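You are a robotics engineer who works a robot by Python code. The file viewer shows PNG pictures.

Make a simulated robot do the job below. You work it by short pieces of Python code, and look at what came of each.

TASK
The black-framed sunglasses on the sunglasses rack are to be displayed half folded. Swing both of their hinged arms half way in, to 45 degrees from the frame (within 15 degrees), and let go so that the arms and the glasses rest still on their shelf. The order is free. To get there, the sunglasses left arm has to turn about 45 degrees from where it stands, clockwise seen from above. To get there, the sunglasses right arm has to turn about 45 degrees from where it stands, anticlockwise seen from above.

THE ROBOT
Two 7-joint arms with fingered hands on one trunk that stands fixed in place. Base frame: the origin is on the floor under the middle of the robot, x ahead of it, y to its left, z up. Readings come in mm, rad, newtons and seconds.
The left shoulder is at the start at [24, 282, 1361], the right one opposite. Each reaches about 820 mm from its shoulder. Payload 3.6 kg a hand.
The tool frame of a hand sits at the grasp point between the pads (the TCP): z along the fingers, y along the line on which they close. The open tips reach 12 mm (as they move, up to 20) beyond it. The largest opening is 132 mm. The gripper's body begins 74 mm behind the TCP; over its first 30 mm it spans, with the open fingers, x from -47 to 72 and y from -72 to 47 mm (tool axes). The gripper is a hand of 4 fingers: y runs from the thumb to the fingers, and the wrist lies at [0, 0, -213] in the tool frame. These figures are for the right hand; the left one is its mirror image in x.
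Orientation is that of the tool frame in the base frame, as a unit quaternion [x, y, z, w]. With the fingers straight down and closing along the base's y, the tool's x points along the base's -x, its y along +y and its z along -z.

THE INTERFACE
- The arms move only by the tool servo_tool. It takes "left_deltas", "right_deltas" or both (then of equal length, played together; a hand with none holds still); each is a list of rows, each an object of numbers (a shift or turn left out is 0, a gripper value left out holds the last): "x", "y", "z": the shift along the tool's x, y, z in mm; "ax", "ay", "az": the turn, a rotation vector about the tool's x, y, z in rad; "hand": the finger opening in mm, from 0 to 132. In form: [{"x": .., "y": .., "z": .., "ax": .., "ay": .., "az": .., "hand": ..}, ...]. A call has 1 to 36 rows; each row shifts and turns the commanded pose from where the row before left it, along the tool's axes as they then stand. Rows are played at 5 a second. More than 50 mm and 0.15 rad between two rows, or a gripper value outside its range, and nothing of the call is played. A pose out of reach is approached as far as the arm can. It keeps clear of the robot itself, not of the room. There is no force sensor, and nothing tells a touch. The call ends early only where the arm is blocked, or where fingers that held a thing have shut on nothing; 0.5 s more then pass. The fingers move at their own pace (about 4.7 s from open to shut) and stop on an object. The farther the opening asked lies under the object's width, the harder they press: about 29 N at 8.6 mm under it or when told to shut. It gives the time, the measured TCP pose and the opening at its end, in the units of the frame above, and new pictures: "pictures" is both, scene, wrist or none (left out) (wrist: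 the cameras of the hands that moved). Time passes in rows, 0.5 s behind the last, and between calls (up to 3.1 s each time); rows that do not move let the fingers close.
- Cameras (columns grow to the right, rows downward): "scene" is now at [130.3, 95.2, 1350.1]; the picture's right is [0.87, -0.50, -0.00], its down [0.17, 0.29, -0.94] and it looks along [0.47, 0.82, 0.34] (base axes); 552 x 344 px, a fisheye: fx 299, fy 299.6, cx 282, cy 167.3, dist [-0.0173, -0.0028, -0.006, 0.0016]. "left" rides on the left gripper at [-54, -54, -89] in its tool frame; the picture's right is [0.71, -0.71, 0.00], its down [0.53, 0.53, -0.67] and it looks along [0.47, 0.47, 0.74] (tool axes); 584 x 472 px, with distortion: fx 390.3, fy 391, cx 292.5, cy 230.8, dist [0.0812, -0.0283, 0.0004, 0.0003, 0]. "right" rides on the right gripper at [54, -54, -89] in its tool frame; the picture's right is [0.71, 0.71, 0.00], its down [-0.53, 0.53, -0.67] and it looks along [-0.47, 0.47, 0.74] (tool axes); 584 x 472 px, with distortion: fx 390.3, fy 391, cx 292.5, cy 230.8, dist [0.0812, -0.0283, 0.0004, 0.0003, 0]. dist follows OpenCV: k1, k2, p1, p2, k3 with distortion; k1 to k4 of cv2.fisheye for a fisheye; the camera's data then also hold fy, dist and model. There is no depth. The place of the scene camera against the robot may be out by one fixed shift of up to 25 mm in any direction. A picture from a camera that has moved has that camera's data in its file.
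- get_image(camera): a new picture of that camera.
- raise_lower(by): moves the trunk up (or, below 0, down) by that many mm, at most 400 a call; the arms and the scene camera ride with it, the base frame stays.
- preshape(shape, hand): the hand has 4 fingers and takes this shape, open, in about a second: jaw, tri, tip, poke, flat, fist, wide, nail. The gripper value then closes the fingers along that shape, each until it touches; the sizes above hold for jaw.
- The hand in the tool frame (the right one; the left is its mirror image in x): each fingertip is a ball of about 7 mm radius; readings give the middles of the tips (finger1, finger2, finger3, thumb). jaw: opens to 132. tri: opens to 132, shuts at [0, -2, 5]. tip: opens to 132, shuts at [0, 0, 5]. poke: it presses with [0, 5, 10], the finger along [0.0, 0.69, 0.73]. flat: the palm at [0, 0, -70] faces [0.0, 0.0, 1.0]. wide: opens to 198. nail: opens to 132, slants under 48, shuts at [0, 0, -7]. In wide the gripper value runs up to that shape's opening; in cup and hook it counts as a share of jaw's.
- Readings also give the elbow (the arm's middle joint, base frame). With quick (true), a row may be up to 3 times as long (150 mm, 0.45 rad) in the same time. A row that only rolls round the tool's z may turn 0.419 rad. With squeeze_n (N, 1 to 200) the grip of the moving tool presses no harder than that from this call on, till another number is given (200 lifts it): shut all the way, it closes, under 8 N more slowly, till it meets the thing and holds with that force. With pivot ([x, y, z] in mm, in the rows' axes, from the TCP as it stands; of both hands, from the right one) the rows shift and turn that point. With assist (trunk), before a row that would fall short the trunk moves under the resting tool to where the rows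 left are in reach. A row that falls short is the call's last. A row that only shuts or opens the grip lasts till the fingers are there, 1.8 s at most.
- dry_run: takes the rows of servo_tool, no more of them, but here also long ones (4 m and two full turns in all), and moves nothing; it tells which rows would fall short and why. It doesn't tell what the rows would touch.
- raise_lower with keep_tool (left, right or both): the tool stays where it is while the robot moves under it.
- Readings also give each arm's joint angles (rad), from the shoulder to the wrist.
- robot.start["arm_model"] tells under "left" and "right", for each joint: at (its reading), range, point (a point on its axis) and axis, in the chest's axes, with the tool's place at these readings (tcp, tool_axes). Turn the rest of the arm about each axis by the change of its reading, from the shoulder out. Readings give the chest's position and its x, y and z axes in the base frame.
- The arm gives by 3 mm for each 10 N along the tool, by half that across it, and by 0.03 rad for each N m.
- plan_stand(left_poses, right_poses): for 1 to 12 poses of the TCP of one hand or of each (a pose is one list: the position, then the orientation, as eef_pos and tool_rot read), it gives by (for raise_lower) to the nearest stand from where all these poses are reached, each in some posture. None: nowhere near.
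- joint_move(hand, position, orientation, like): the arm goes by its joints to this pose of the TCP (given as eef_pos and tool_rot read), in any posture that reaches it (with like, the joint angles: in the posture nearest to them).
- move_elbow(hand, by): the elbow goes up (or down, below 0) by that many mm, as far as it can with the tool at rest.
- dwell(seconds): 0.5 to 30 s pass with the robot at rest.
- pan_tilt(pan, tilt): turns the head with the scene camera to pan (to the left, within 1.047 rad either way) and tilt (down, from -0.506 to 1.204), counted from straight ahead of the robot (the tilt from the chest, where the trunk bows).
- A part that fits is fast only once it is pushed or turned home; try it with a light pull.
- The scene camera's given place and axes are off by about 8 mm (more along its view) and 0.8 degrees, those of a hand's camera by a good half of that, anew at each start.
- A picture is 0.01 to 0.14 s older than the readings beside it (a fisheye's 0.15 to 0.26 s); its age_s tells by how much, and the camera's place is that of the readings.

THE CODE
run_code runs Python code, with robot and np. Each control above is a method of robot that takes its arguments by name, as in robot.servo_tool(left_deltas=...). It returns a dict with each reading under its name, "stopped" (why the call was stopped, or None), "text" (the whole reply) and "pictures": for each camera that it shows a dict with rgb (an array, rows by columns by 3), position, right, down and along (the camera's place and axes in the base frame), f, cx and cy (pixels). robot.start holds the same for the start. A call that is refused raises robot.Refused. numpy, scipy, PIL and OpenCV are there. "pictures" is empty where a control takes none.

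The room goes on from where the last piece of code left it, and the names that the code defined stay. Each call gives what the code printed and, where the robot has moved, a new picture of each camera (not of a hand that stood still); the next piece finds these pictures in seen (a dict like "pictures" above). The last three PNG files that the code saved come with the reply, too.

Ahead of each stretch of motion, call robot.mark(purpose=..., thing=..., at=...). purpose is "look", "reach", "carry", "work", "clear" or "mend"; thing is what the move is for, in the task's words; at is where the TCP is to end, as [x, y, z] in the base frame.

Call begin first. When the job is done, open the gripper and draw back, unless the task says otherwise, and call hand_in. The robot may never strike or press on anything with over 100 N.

Request:
begin()

```text
The code runs in /workdir/runs/start0.
clock: 0.0
left_eef_pos: [239.2, 343.2, 1467.5]
left_tool_rot: [-0.001, 1.0, 0.001, 0.0]
left_width: 131.8
left_shape: jaw
left_fingertips: [[-72.6, 0.0, 5.7], [0.0, 71.7, 4.9], [73.5, 0.2, 4.8], [0.4, -73.6, 4.9]]
left_joint angles: [0.218, 2.313, 0.501, 1.923, -0.581, 1.838, -0.887]
left_elbow: [16.1, 502.8, 1585.6]
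right_eef_pos: [355.0, 4.2, 1469.3]
right_tool_rot: [0.001, 1.0, 0.0, -0.001]
right_width: 132.0
right_shape: jaw
right_fingertips: [[72.3, -0.3, 5.1], [0.8, 72.5, 5.1], [-72.7, 0.6, 5.4], [-0.2, -72.4, 4.6]]
right_joint angles: [2.243, 0.541, -1.285, 1.3, 2.244, -1.815, -0.213]
right_elbow: [272.5, -257.9, 1595.8]
trunk travel left (down, up): [-636.0, 39.0]
chest position: [1.2, 0.6, 1359.4]
chest axes: [[1.0, 0.0004, -0.001], [-0.0004, 1.0, 0.0], [0.001, 0.0, 1.0]]
head pan, tilt: [1.051, -0.346]
at 0 s; pictures: scene, right, left
```

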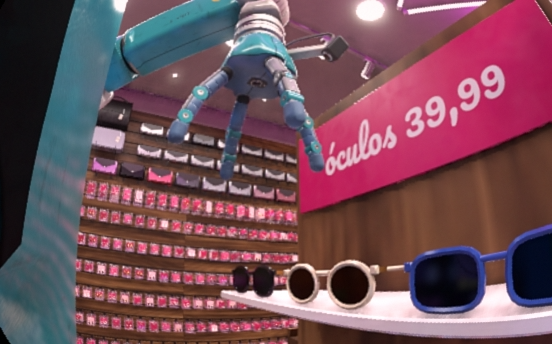

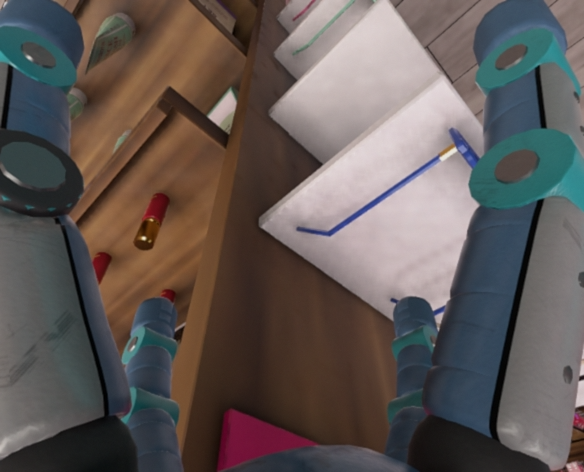

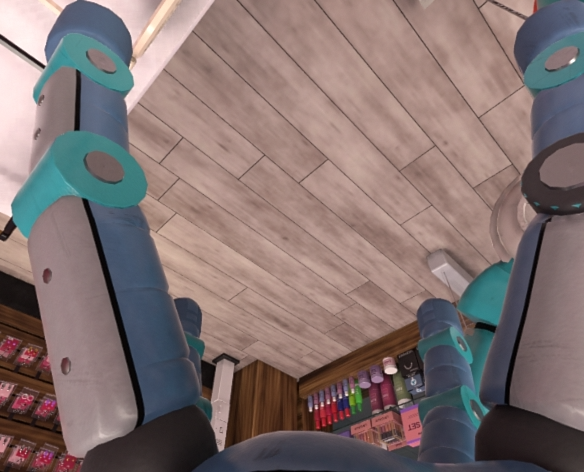

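```python
import numpy as np, cv2
from PIL import Image
s=robot.start
for k,v in s.items():
    if k not in('pictures','text'): print(k,v)
for c,p in s['pictures'].items():
    print(c,{k:v for k,v in p.items() if k!='rgb'})
im=s['pictures']['scene']['rgb']
Image.fromarray(im).resize((1656,1032),Image.LANCZOS).save('a.png')
Image.fromarray(im[240:330,200:400]).resize((1600,720),Image.LANCZOS).save('b.png')
```

```text
stopped None
clock 0.0
left_eef_pos [239.2, 343.2, 1467.5]
left_tool_rot [-0.001, 1.0, 0.001, 0.0]
left_width 131.8
left_shape jaw
left_fingertips [[-72.6, 0.0, 5.7], [0.0, 71.7, 4.9], [73.5, 0.2, 4.8], [0.4, -73.6, 4.9]]
left_joint angles [0.218, 2.313, 0.501, 1.923, -0.581, 1.838, -0.887]
left_elbow [16.1, 502.8, 1585.6]
right_eef_pos [355.0, 4.2, 1469.3]
right_tool_rot [0.001, 1.0, 0.0, -0.001]
right_width 132.0
right_shape jaw
right_fingertips [[72.3, -0.3, 5.1], [0.8, 72.5, 5.1], [-72.7, 0.6, 5.4], [-0.2, -72.4, 4.6]]
right_joint angles [2.243, 0.541, -1.285, 1.3, 2.244, -1.815, -0.213]
right_elbow [272.5, -257.9, 1595.8]
trunk travel left (down, up) [-636.0, 39.0]
chest position [1.2, 0.6, 1359.4]
chest axes [[1.0, 0.0004, -0.001], [-0.0004, 1.0, 0.0], [0.001, 0.0, 1.0]]
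head pan, tilt [1.051, -0.346]
arm_model {'left': {'at': [0.21852, 2.31169, 0.50039, 1.92318, -0.58137, 1.83748, -0.8868], 'range': [[-1.15192, 2.96706], [-0.40143, 2.56563], [-2.56563, 2.56563], [0.03491, 2.51327], [-2.86234, 2.86234], [-2.00713, 2.00713], [-3.00197, 3.00197]], 'point': [[19.2, 214.5, 1.5], [23.6, 282.4, 2.0], [14.9, 351.7, 64.2], [16.8, 502.5, 224.9], [90.8, 462.8, 272.8], [237.2, 343.5, 324.5], [237.2, 343.4, 269.5]], 'axis': [[0.0002, -0.9553, -0.2956], [0.9761, -0.0641, 0.2077], [0.0929, -0.7408, -0.6653], [0.6407, 0.5559, -0.5295], [-0.7473, 0.6096, -0.2643], [0.632, 0.7749, 0.0002], [-0.0007, 0.0004, 1.0]], 'slides': [False, False, False, False, False, False, False], 'tcp': [237.3, 343.4, 111.6], 'tool_axes': [[-1.0, 0.0002, -0.0007], [0.0002, 1.0, -0.0004], [0.0007, -0.0004, -1.0]]}, 'right': {'at': [2.24257, 0.54018, -1.28421, 1.30097, 2.24432, -1.81479, -0.2131], 'range': [[-1.15192, 2.96706], [-0.40143, 2.56563], [-2.56563, 2.56563], [0.03491, 2.51327], [-2.86234, 2.86234], [-2.00713, 2.00713], [-3.00197, 3.00197]], 'point': [[19.2, -214.6, 1.5], [34.9, -273.0, 32.7], [106.1, -277.6, 93.3], [272.1, -259.2, 237.0], [312.3, -180.9, 277.0], [352.5, 4.8, 324.3], [352.6, 4.9, 269.3]], 'axis': [[-0.0002, -0.9554, 0.2955], [0.6228, -0.2313, -0.7474], [0.7599, -0.0487, 0.6482], [-0.65, -0.0528, 0.7581], [0.2052, 0.9483, 0.242], [0.9774, -0.2116, 0.0005], [0.0005, 0.0003, -1.0]], 'slides': [False, False, False, False, False, False, False], 'tcp': [352.6, 4.9, 111.5], 'tool_axes': [[-1.0, 0.0, -0.0005], [0.0, 1.0, 0.0003], [0.0005, 0.0003, -1.0]]}}
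scene {'position': array([ 130.3,   95.2, 1350.1]), 'right': array([ 8.676e-01, -4.973e-01, -5.000e-04]), 'down': array([ 0.168 ,  0.2941, -0.9409]), 'along': array([0.468 , 0.8162, 0.3387]), 'f': 299.0, 'cx': 282.0, 'cy': 167.3, 'fy': 299.6, 'dist': array([-0.0173, -0.0028, -0.006 ,  0.0016]), 'model': 'fisheye', 'age_s': 0.208}
right {'position': array([ 300.5,  -48.8, 1557.9]), 'right': array([-0.7079,  0.7063,  0.0011]), 'down': array([0.5261, 0.5263, 0.668 ]), 'along': array([ 0.4713,  0.4735, -0.7441]), 'f': 390.3, 'cx': 292.5, 'cy': 230.8, 'fy': 391.0, 'dist': array([ 0.0812, -0.0283,  0.0004,  0.0003,  0.    ]), 'model': 'radial', 'age_s': 0.14}
left {'position': array([ 291. ,  291. , 1557.8]), 'right': array([-0.7069, -0.7073,  0.0008]), 'down': array([-0.5257,  0.5261,  0.6685]), 'along': array([-0.4732,  0.4721, -0.7437]), 'f': 390.3, 'cx': 292.5, 'cy': 230.8, 'fy': 391.0, 'dist': array([ 0.0812, -0.0283,  0.0004,  0.0003,  0.    ]), 'model': 'radial', 'age_s': 0.123}
at 0 s; pictures: a.png, b.png
```

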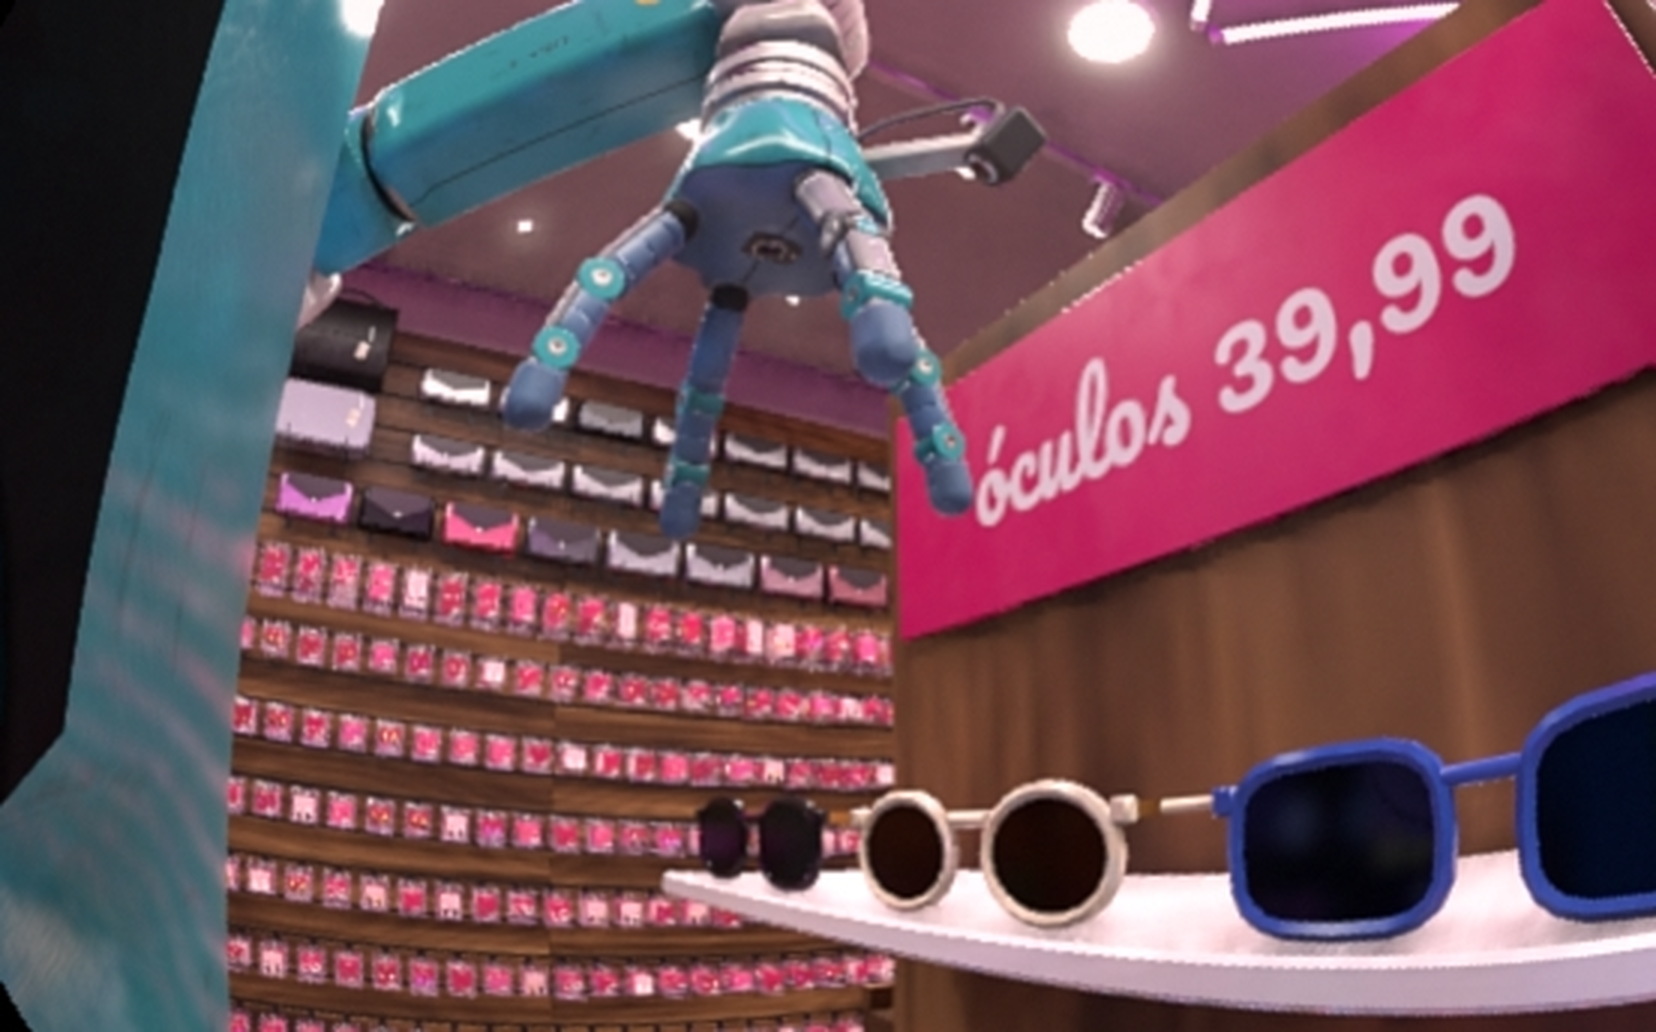

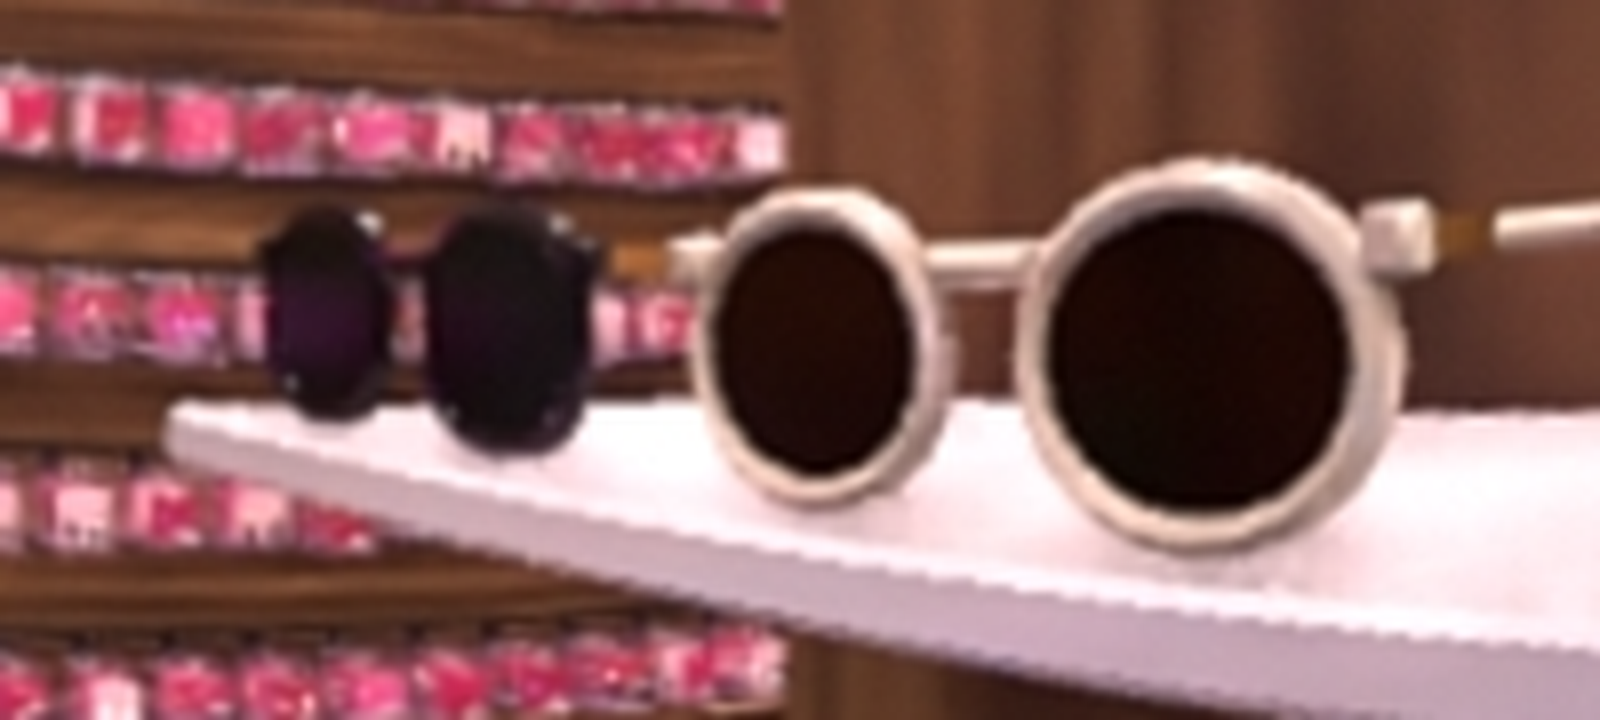

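```python
from scipy.spatial.transform import Rotation as Rot
np.set_printoptions(precision=2,suppress=True)
def KD(p):
    return np.array([[p['f'],0,p['cx']],[0,p['fy'],p['cy']],[0,0,1.]]),np.array(p['dist'],float)
def Rc(p): return np.stack([p['right'],p['down'],p['along']],1).astype(float)
def ray(p,u,v):
    K,D=KD(p); pt=np.array([[[u,v]]],float)
    if p['model']=='fisheye': n=cv2.fisheye.undistortPoints(pt,K,D)[0,0]
    else: n=cv2.undistortPoints(pt,K,D)[0,0]
    d=Rc(p)@np.array([n[0],n[1],1.]); return np.array(p['position'],float),d/np.linalg.norm(d)
def proj(p,P):
    P=np.atleast_2d(np.array(P,float)); K,D=KD(p)
    c=(P-np.array(p['position']))@Rc(p)
    if p['model']=='fisheye': uv,_=cv2.fisheye.projectPoints(c[:,None,:].copy(),np.zeros(3),np.zeros(3),K,D)
    else: uv,_=cv2.projectPoints(c[:,None,:].copy(),np.zeros(3),np.zeros(3),K,D)
    return uv[:,0,:]
def onz(p,u,v,z):
    o,d=ray(p,u,v); return o+d*(z-o[2])/d[2]
def onax(p,u,v,ax,val):
    o,d=ray(p,u,v); return o+d*(val-o[ax])/d[ax]
def tri(obs):
    A=np.zeros((3,3));b=np.zeros(3);rs=[]
    for p,u,v in obs:
        o,d=ray(p,u,v);M=np.eye(3)-np.outer(d,d);A+=M;b+=M@o;rs.append((o,d,M))
    X=np.linalg.solve(A,b); return X,[float(np.linalg.norm(M@(X-o))) for o,d,M in rs]
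def crop(p,x0,y0,x1,y1,s,name,step=10,gamma=1.0):
    im=p['rgb'][y0:y1,x0:x1]
    if gamma!=1: im=(255*(im/255.)**gamma).astype(np.uint8)
    im=cv2.resize(im,None,fx=s,fy=s,interpolation=cv2.INTER_CUBIC)
    for x in range((x0+step-1)//step*step,x1,step):
        X=int((x-x0+.5)*s); cv2.line(im,(X,0),(X,8),(0,255,0),1); cv2.putText(im,str(x),(X-12,20),0,.35,(0,255,0),1)
    for y in range((y0+step-1)//step*step,y1,step):
        Y=int((y-y0+.5)*s); cv2.line(im,(0,Y),(8,Y),(0,255,0),1); cv2.putText(im,str(y),(10,Y+4),0,.35,(0,255,0),1)
    Image.fromarray(im).save(name); return im
P0=robot.start['pictures']
crop(P0['right'],240,60,540,340,4,'a.png',20)
crop(P0['left'],0,0,260,300,4,'b.png',20)
for z in (1300,1310,1320,1330):
    print(z)
    print(' R corners',onz(P0['right'],259,222,z),onz(P0['right'],443,75,z),onz(P0['right'],480,122,z),onz(P0['right'],390,320,z))
    print(' L edge',onz(P0['left'],213,0,z),onz(P0['left'],130,110,z))
    print(' S edge',onz(P0['scene'],221,290.5,z),onz(P0['scene'],400,320.5,z),onz(P0['scene'],550,317,z))
```

```text
1300
 R corners [ 477.2    87.44 1300.  ] [ 300.19   88.5  1300.  ] [ 299.14  135.7  1300.  ] [ 481.03  284.99 1300.  ]
 L edge [ 284.12  361.76 1300.  ] [ 284.27  454.81 1300.  ]
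 S edge [ 351.27  759.91 1300.  ] [ 342.98  261.7  1300.  ] [ 337.32  127.08 1300.  ]
1310
 R corners [ 470.35   82.16 1310.  ] [ 300.21   83.18 1310.  ] [ 299.19  128.54 1310.  ] [ 474.03  272.05 1310.  ]
 L edge [ 284.39  359.01 1310.  ] [ 284.53  448.45 1310.  ]
 S edge [ 307.16  627.23 1310.  ] [ 300.53  228.46 1310.  ] [ 296.    120.72 1310.  ]
1320
 R corners [ 463.5    76.87 1320.  ] [ 300.22   77.85 1320.  ] [ 299.24  121.39 1320.  ] [ 467.03  259.1  1320.  ]
 L edge [ 284.66  356.27 1320.  ] [ 284.79  442.1  1320.  ]
 S edge [ 263.06  494.56 1320.  ] [ 258.08  195.23 1320.  ] [ 254.68  114.36 1320.  ]
1330
 R corners [ 456.65   71.59 1330.  ] [ 300.23   72.53 1330.  ] [ 299.3   114.23 1330.  ] [ 460.03  246.16 1330.  ]
 L edge [ 284.92  353.52 1330.  ] [ 285.05  435.74 1330.  ]
 S edge [ 218.95  361.88 1330.  ] [ 215.63  162.   1330.  ] [ 213.36  107.99 1330.  ]
at 0 s; pictures: a.png, b.png
```

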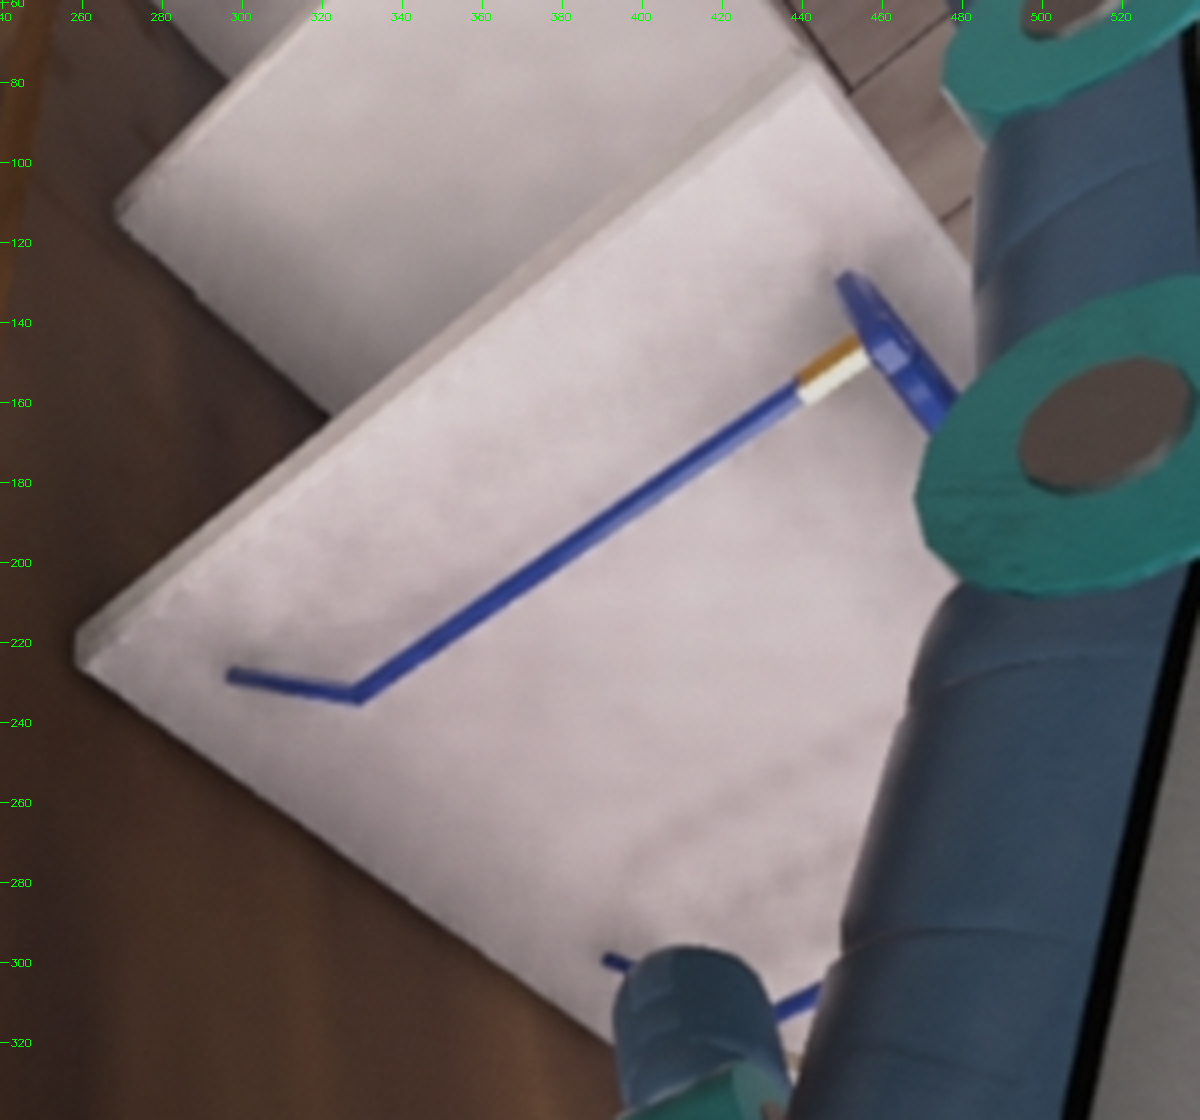

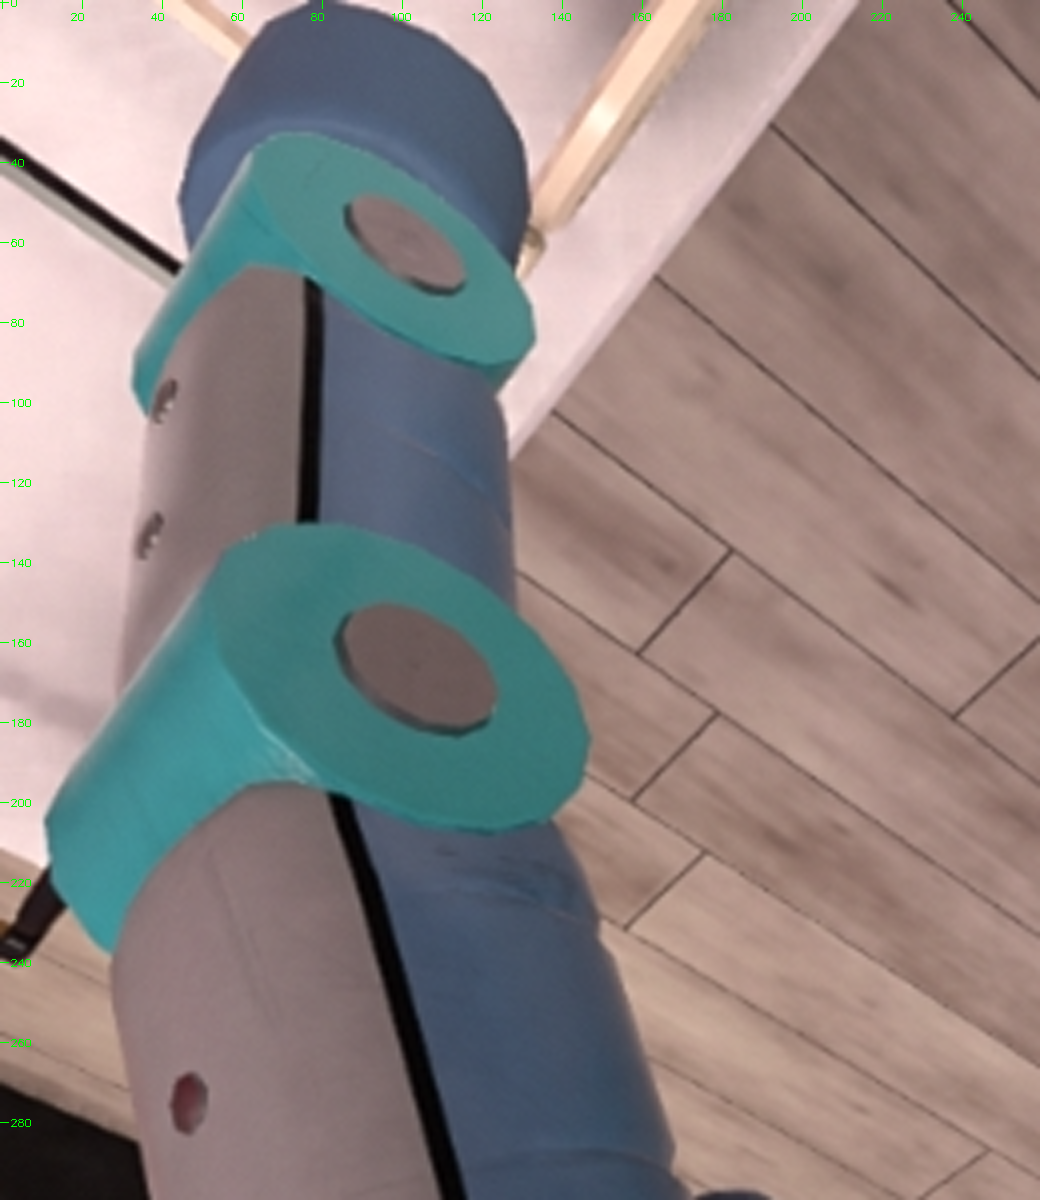

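```python
def pose(r,h='left'):
    return np.array(r[h+'_eef_pos'],float),Rot.from_quat(r[h+'_tool_rot'])
def tips(r,h='left'):
    p,R=pose(r,h); return p+R.apply(np.array(r[h+'_fingertips'],float))
def ball(p,C,rad):
    d=C-np.array(p['position']);d/=np.linalg.norm(d);a=np.cross(d,[0.3,0.2,1]);a/=np.linalg.norm(a);b=np.cross(d,a)
    t=np.linspace(0,2*np.pi,40); return C+rad*(np.outer(np.cos(t),a)+np.outer(np.sin(t),b))
def overlay(p,lines,name,box=None,s=2,gamma=1.0):
    H,W=p['rgb'].shape[:2]; x0,y0,x1,y1=box or (0,0,W,H)
    im=crop(p,x0,y0,x1,y1,s,name,step=(20 if s<6 else 10) if s>2 else 50,gamma=gamma)
    for L in lines:
        uv=(proj(p,L)-[x0,y0]+.5)*s
        cv2.polylines(im,[np.round(uv*16).astype(np.int32)],False,(255,255,0),1,cv2.LINE_AA,4)
    Image.fromarray(im).save(name)
T=tips(s)
overlay(P0['left'],[ball(P0['left'],c,7) for c in T],'a.png',s=2)
overlay(P0['scene'],[ball(P0['scene'],c,7) for c in T],'b.png',box=(150,20,360,200),s=6)
overlay(P0['right'],[ball(P0['right'],c,7) for c in tips(s,'right')],'c.png',s=2)
R_=P0['right']
print('blue tips',onz(R_,297,228,1312),onz(R_,391,299,1312))
for z in (1340,1345,1350): print('blue hinge,bend,other arm',onz(R_,456,147,z),onz(R_,329,233,z),onz(R_,440,309,z))
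S=P0['scene']
for x in (300,310,320):
  print(x,[onax(S,u,v,0,x) for u,v in [(232,270.5),(275,271.5),(263.5,296.5),(263.5,264.5),(241.5,292.3),(284,271.5),(375,269)]])
L=P0['left']
print(onz(L,0,37,1345),onz(L,44,67,1345),onz(L,3,236,1345),onz(L,133,60,1345))
```

```text
blue tips [ 451.34  108.12 1312.  ] [ 451.23  241.44 1312.  ]
blue hinge,bend,other arm [ 317.38  112.19 1340.  ] [ 420.63  110.88 1340.  ] [ 411.31  250.47 1340.  ]
blue hinge,bend,other arm [ 316.99  108.5  1345.  ] [ 417.87  107.21 1345.  ] [ 408.77  243.6  1345.  ]
blue hinge,bend,other arm [ 316.6   104.81 1350.  ] [ 415.12  103.55 1350.  ] [ 406.23  236.74 1350.  ]
300 [array([ 300.  ,  551.42, 1348.69]), array([ 300.  ,  407.73, 1349.01]), array([ 300.  ,  437.72, 1316.55]), array([ 300.  ,  438.13, 1357.78]), array([ 300.  ,  510.33, 1316.43]), array([ 300.  ,  386.83, 1349.08]), array([ 300.  ,  251.51, 1348.64])]
310 [array([ 310. ,  578.3, 1348.6]), array([ 310.  ,  426.15, 1348.94]), array([ 310.  ,  457.91, 1314.57]), array([ 310.  ,  458.33, 1358.23]), array([ 310.  ,  534.8 , 1314.44]), array([ 310.  ,  404.02, 1349.02]), array([ 310.  ,  260.72, 1348.55])]
320 [array([ 320.  ,  605.19, 1348.52]), array([ 320.  ,  444.56, 1348.88]), array([ 320.  ,  478.09, 1312.59]), array([ 320.  ,  478.54, 1358.68]), array([ 320.  ,  559.26, 1312.46]), array([ 320.  ,  421.2 , 1348.96]), array([ 320.  ,  269.93, 1348.47])]
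[ 347.96  437.31 1345.  ] [ 327.62  436.57 1345.  ] [ 298.92  576.24 1345.  ] [ 297.9   400.56 1345.  ]
at 0 s; pictures: a.png, b.png, c.png
```

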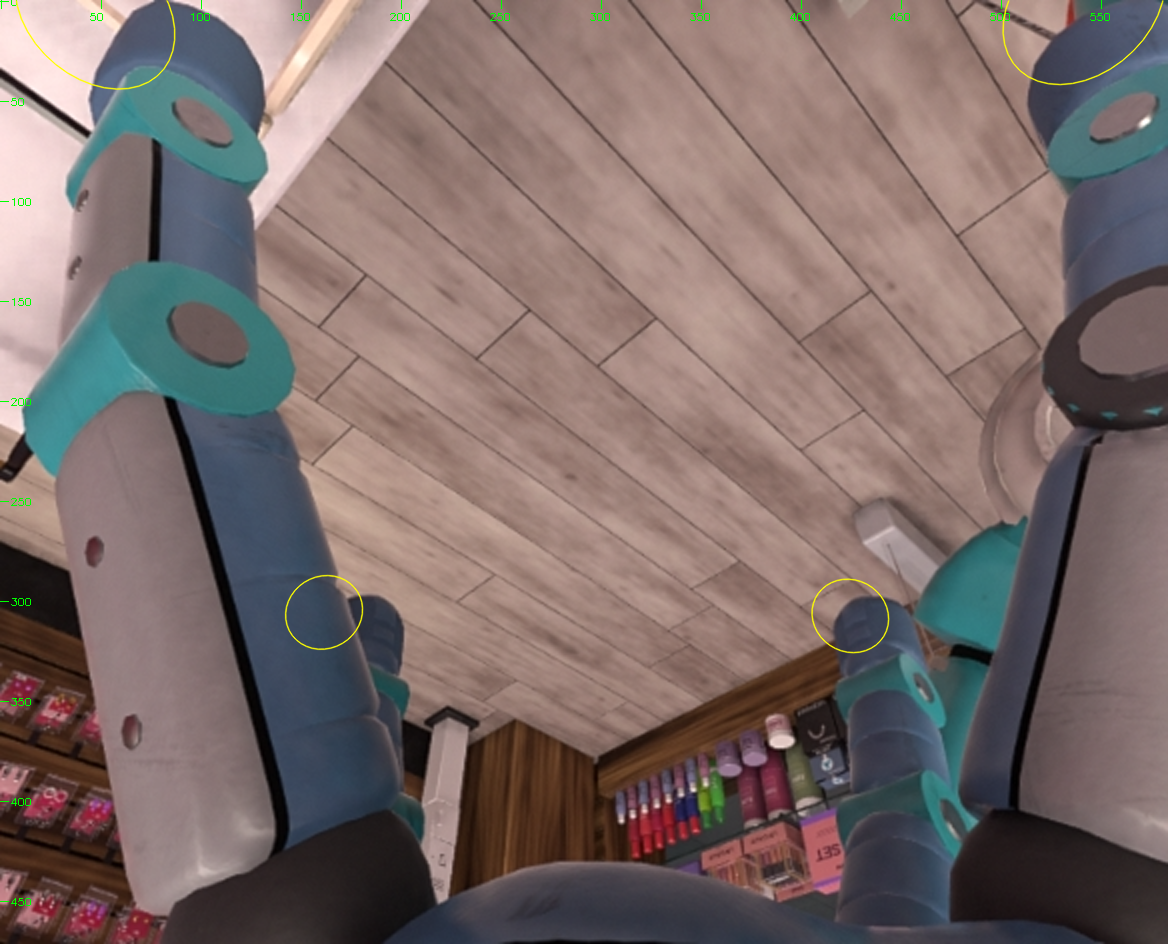

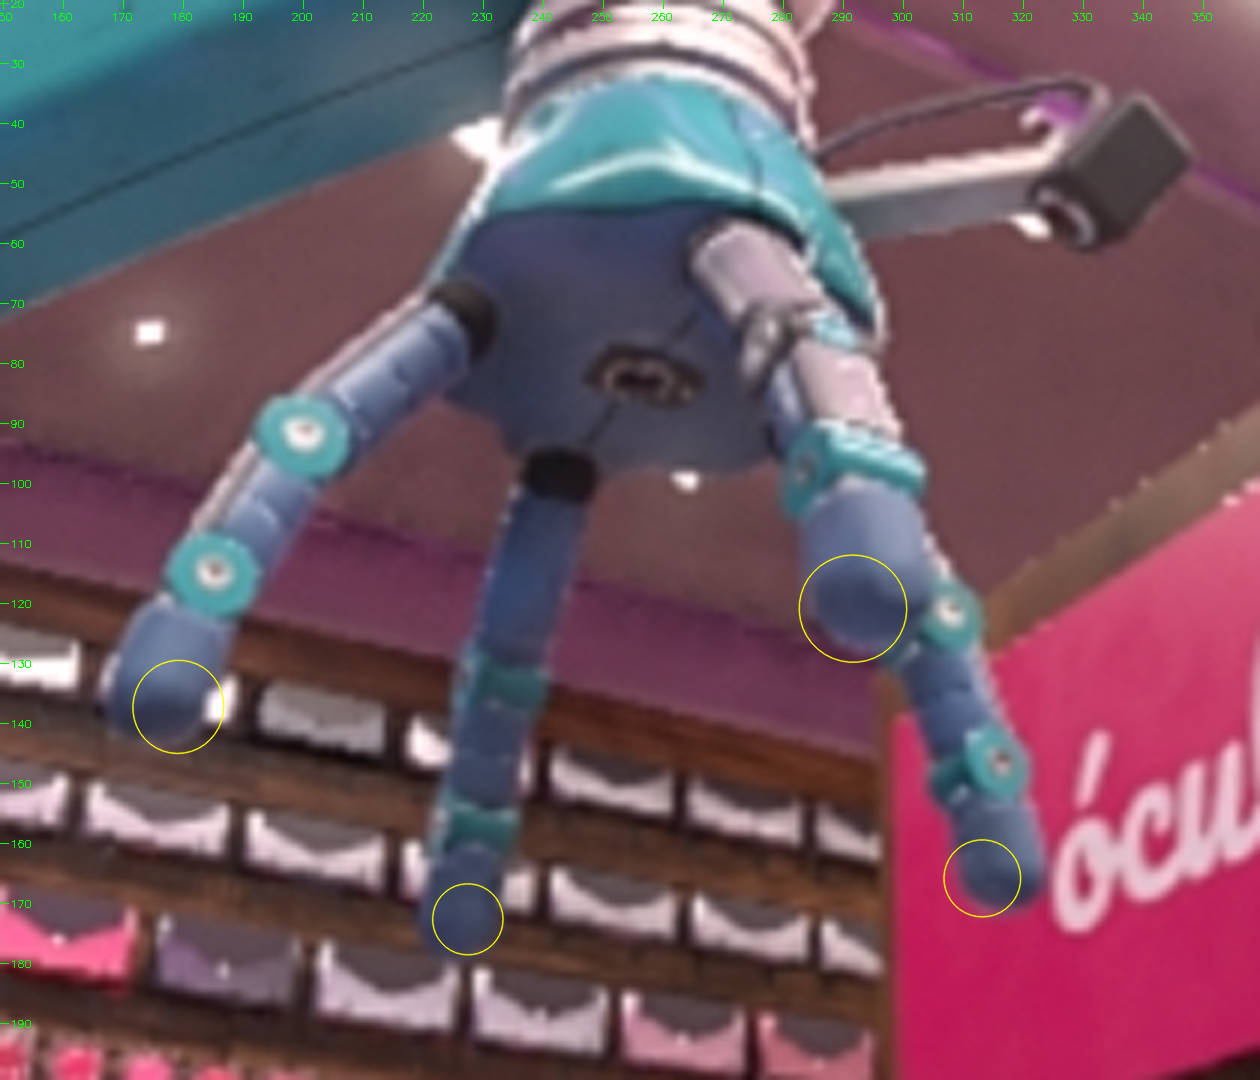

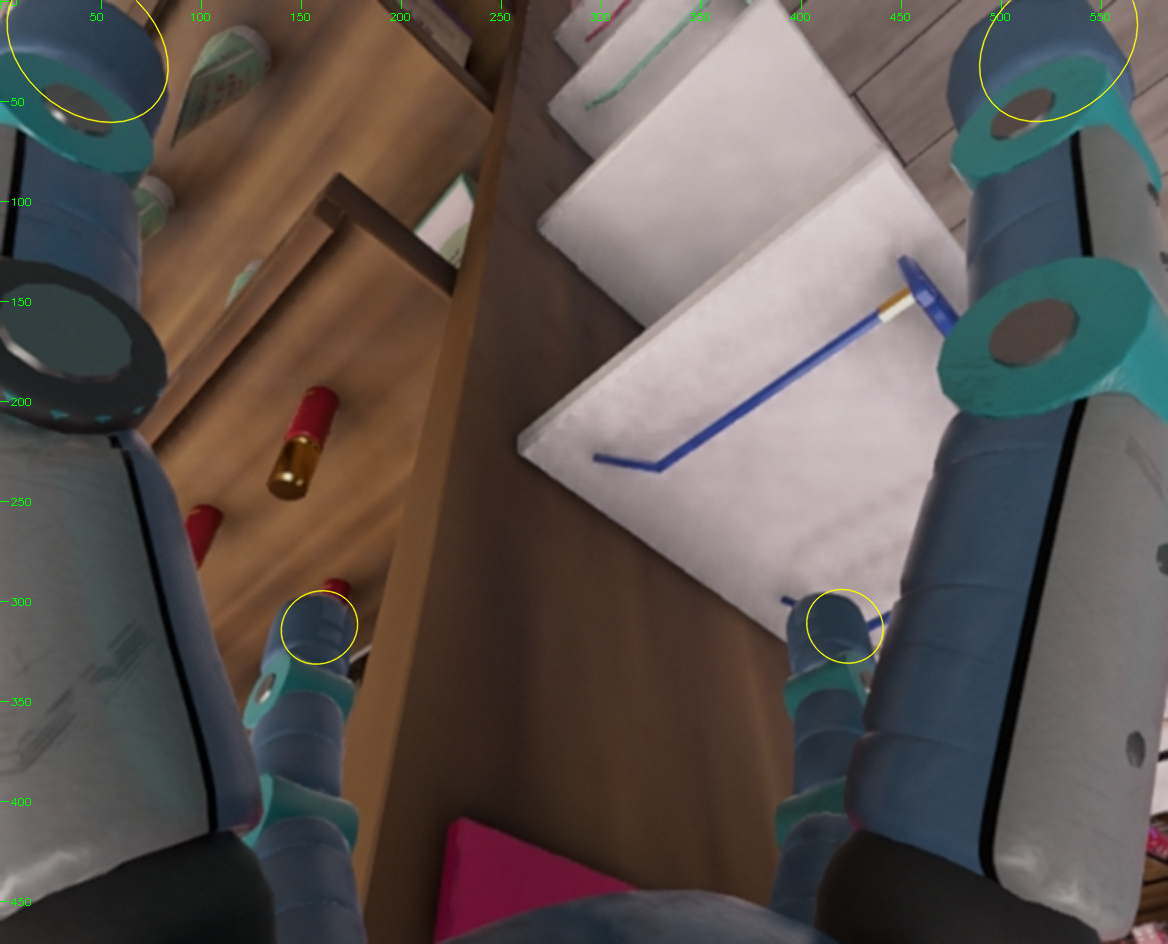

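```python
print('sign corner R cam',[onax(R_,229,409,0,x) for x in (455,465,470)])
print('sign lower edge scene',[onax(S,u,v,0,462) for u,v in [(301,212),(551,124)]])
R0=Rot.from_quat([0,1,0,0])
def Rt(t,yaw=0): return Rot.from_euler('z',yaw,degrees=True)*Rot.from_euler('y',-t,degrees=True)*R0
print(Rt(15).as_matrix())
def rows_from(p,R,way):
    rows=[]
    for q,Q,h in way:
        d=R.inv().apply(np.array(q)-p); a=(R.inv()*Q).as_rotvec()
        r=dict(x=float(d[0]),y=float(d[1]),z=float(d[2]),ax=float(a[0]),ay=float(a[1]),az=float(a[2]))
        if h is not None: r['hand']=float(h)
        rows.append(r); p=np.array(q,float);R=Q
    return rows
def line(p,R,q,Q,n,h=None):
    rv=(R.inv()*Q).as_rotvec(); out=[]
    for i in range(1,n+1):
        t=i/n; t=0.5*t+0.5*(3*t*t-2*t**3)
        out.append((p+(np.array(q)-p)*t,R*Rot.from_rotvec(rv*t),h))
    return out
p,R=pose(s)
way=[((335,490,1450),Rt(14),None),((353,503,1345),Rt(14),None),((343,503,1356),Rt(26),None),((300,503,1460),Rt(26),None)]
print(robot.dry_run(left_deltas=rows_from(p,R,way))['text'])
def fakecam(q,Q):
    c=dict(P0['left']); M=Q.as_matrix()@R.as_matrix().T
    c['position']=np.array(q)+M@(P0['left']['position']-p)
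    for k in('right','down','along'): c[k]=M@P0['left'][k]
    return c
G=np.array([[312,437,1347],[312,571,1347],[415,437,1347],[415,571,1347],[448,437,1312],[448,571,1312]])
for q in [(335,490,1450),(320,460,1450),(353,503,1390),(353,503,1345)]:
    print(q,proj(fakecam(q,Rt(14)),G).round().tolist())
```

```text
sign corner R cam [array([ 455.  ,   63.51, 1474.07]), array([ 465.  ,   70.78, 1468.65]), array([ 470.  ,   74.41, 1465.94])]
sign lower edge scene [array([ 462.  ,  595.88, 1469.12]), array([ 462.  ,  115.25, 1463.03])]
[[-0.97  0.    0.26]
 [ 0.    1.    0.  ]
 [-0.26  0.   -0.97]]
every row is in reach
left fingertips at the last pose, as now bent (base frame): [[367.0, 503.0, 1490.0], [302.0, 576.0, 1458.0], [236.0, 503.0, 1426.0], [302.0, 430.0, 1458.0]]
(335, 490, 1450) [[445.0, 75.0], [254.0, 229.0], [291.0, -141.0], [119.0, 103.0], [252.0, -195.0], [104.0, 44.0]]
(320, 460, 1450) [[372.0, 96.0], [207.0, 238.0], [214.0, -103.0], [70.0, 118.0], [185.0, -158.0], [60.0, 61.0]]
(353, 503, 1390) [[541.0, 123.0], [267.0, 302.0], [335.0, -183.0], [93.0, 150.0], [273.0, -252.0], [77.0, 72.0]]
(353, 503, 1345) [[609.0, 179.0], [241.0, 378.0], [313.0, -275.0], [8.0, 199.0], [229.0, -345.0], [-1.0, 93.0]]
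at 0 s; pictures: scene
```

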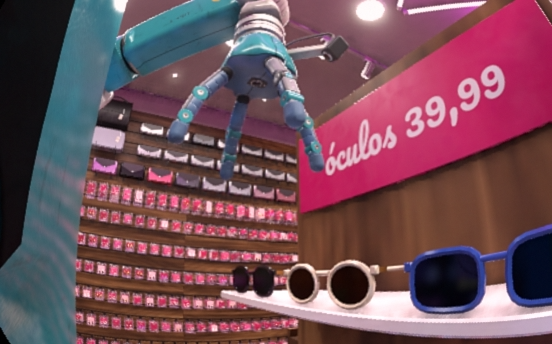

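```python
LOG=[]
def show(r):
    print({k:r[k] for k in ('stopped','clock','left_eef_pos','left_tool_rot','left_width','left_fingertips','left_joint angles','left_elbow','chest position') if k in r})
robot.mark(purpose='reach',thing='arms of the black-framed sunglasses',at=[353,503,1345])
r=robot.preshape(shape='wide',hand='left'); show(r)
cp,cR=pose(r)
def go(way,**kw):
    global cp,cR
    r=robot.servo_tool(left_deltas=rows_from(cp,cR,way),pictures='both',**kw)
    cp,cR=np.array(way[-1][0],float),way[-1][1]
    LOG.append(r); show(r); return r
r=go(line(cp,cR,(322,465,1445),Rt(14),9,152))
```

```text
{'stopped': None, 'clock': 0.9, 'left_eef_pos': [238.8, 345.1, 1469.1], 'left_tool_rot': [-0.001, 1.0, 0.001, -0.001], 'left_width': 190.8, 'left_fingertips': [[-103.0, -0.2, -16.3], [0.5, 102.4, -15.0], [102.8, -0.1, -16.4], [-0.2, -99.1, -12.9]], 'left_joint angles': [0.22, 2.309, 0.499, 1.923, -0.583, 1.84, -0.887], 'left_elbow': [16.1, 502.8, 1585.6], 'chest position': [1.2, 0.6, 1359.4]}
{'stopped': None, 'clock': 4.0, 'left_eef_pos': [320.4, 463.4, 1446.6], 'left_tool_rot': [0.001, 0.992, -0.003, 0.123], 'left_width': 159.8, 'left_fingertips': [[-92.4, 0.1, -5.9], [-0.8, 72.7, 3.8], [91.3, 0.8, -5.2], [0.2, -75.5, 3.1]], 'left_joint angles': [0.269, 2.002, 0.384, 1.789, -1.051, 1.827, -1.124], 'left_elbow': [38.0, 563.5, 1505.7], 'chest position': [1.1, 0.5, 1359.4]}
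at 4 s; pictures: scene, left
```

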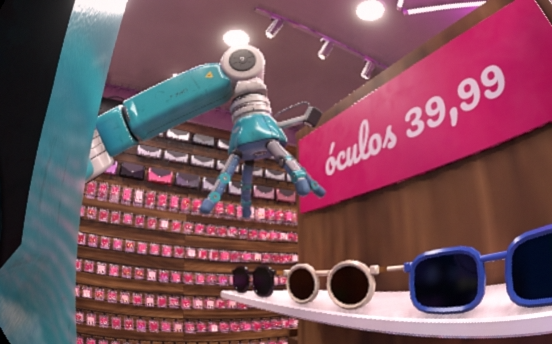

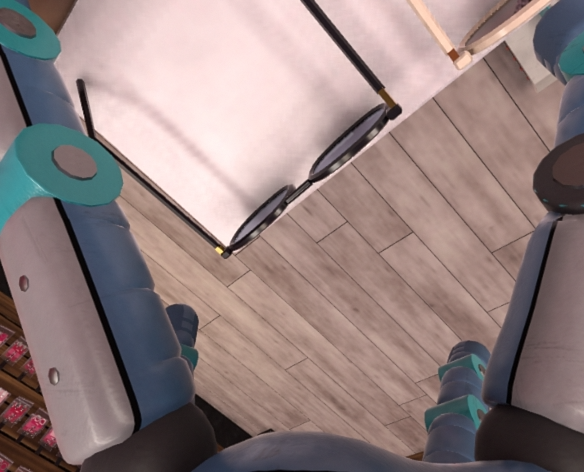

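```python
g=robot.get_image(camera='left'); print(g['text']); 
print(LOG[-1]['text'])
L1=g['pictures']['left']; g1=g
S1=robot.get_image(camera='scene')['pictures']['scene']
print({k:v for k,v in L1.items() if k!='rgb'})
crop(L1,280,0,500,200,6,'a.png',10)
crop(L1,50,60,320,280,5,'b.png',20)
crop(S1,180,130,340,310,7,'c.png',10)
```

```text
taken
clock: 4.0
left_eef_pos: [320.4, 463.4, 1446.6]
left_tool_rot: [0.001, 0.992, -0.003, 0.123]
left_width: 159.8
left_shape: wide
left_fingertips: [[-92.4, 0.1, -5.9], [-0.8, 72.7, 3.8], [91.3, 0.8, -5.2], [0.2, -75.5, 3.1]]
left_joint angles: [0.269, 2.002, 0.384, 1.789, -1.051, 1.827, -1.124]
left_elbow: [38.0, 563.5, 1505.7]
right_eef_pos: [354.6, 5.2, 1468.7]
right_tool_rot: [0.001, 1.0, 0.0, -0.001]
right_width: 132.0
right_shape: jaw
right_fingertips: [[72.3, -0.3, 5.1], [0.8, 72.5, 5.1], [-72.7, 0.6, 5.4], [-0.2, -72.4, 4.6]]
right_joint angles: [2.243, 0.538, -1.285, 1.3, 2.244, -1.815, -0.213]
right_elbow: [272.2, -256.3, 1594.8]
left joints allow a turn about the tool's z of: [1.745, -4.538]
trunk travel left (down, up): [-636.0, 39.0]
chest position: [1.1, 0.5, 1359.4]
chest axes: [[1.0, 0.0002, -0.001], [-0.0002, 1.0, 0.0], [0.001, 0.0, 1.0]]
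head pan, tilt: [1.051, -0.346]
{'position': array([ 350.2,  410.7, 1546.8]), 'right': array([-0.69, -0.71, -0.17]), 'down': array([-0.67,  0.53,  0.52]), 'along': array([-0.28,  0.47, -0.84]), 'f': 390.3, 'cx': 292.5, 'cy': 230.8, 'fy': 391.0, 'dist': array([ 0.08, -0.03,  0.  ,  0.  ,  0.  ]), 'model': 'radial', 'age_s': 0.133}
at 4 s; pictures: a.png, b.png, c.png
```

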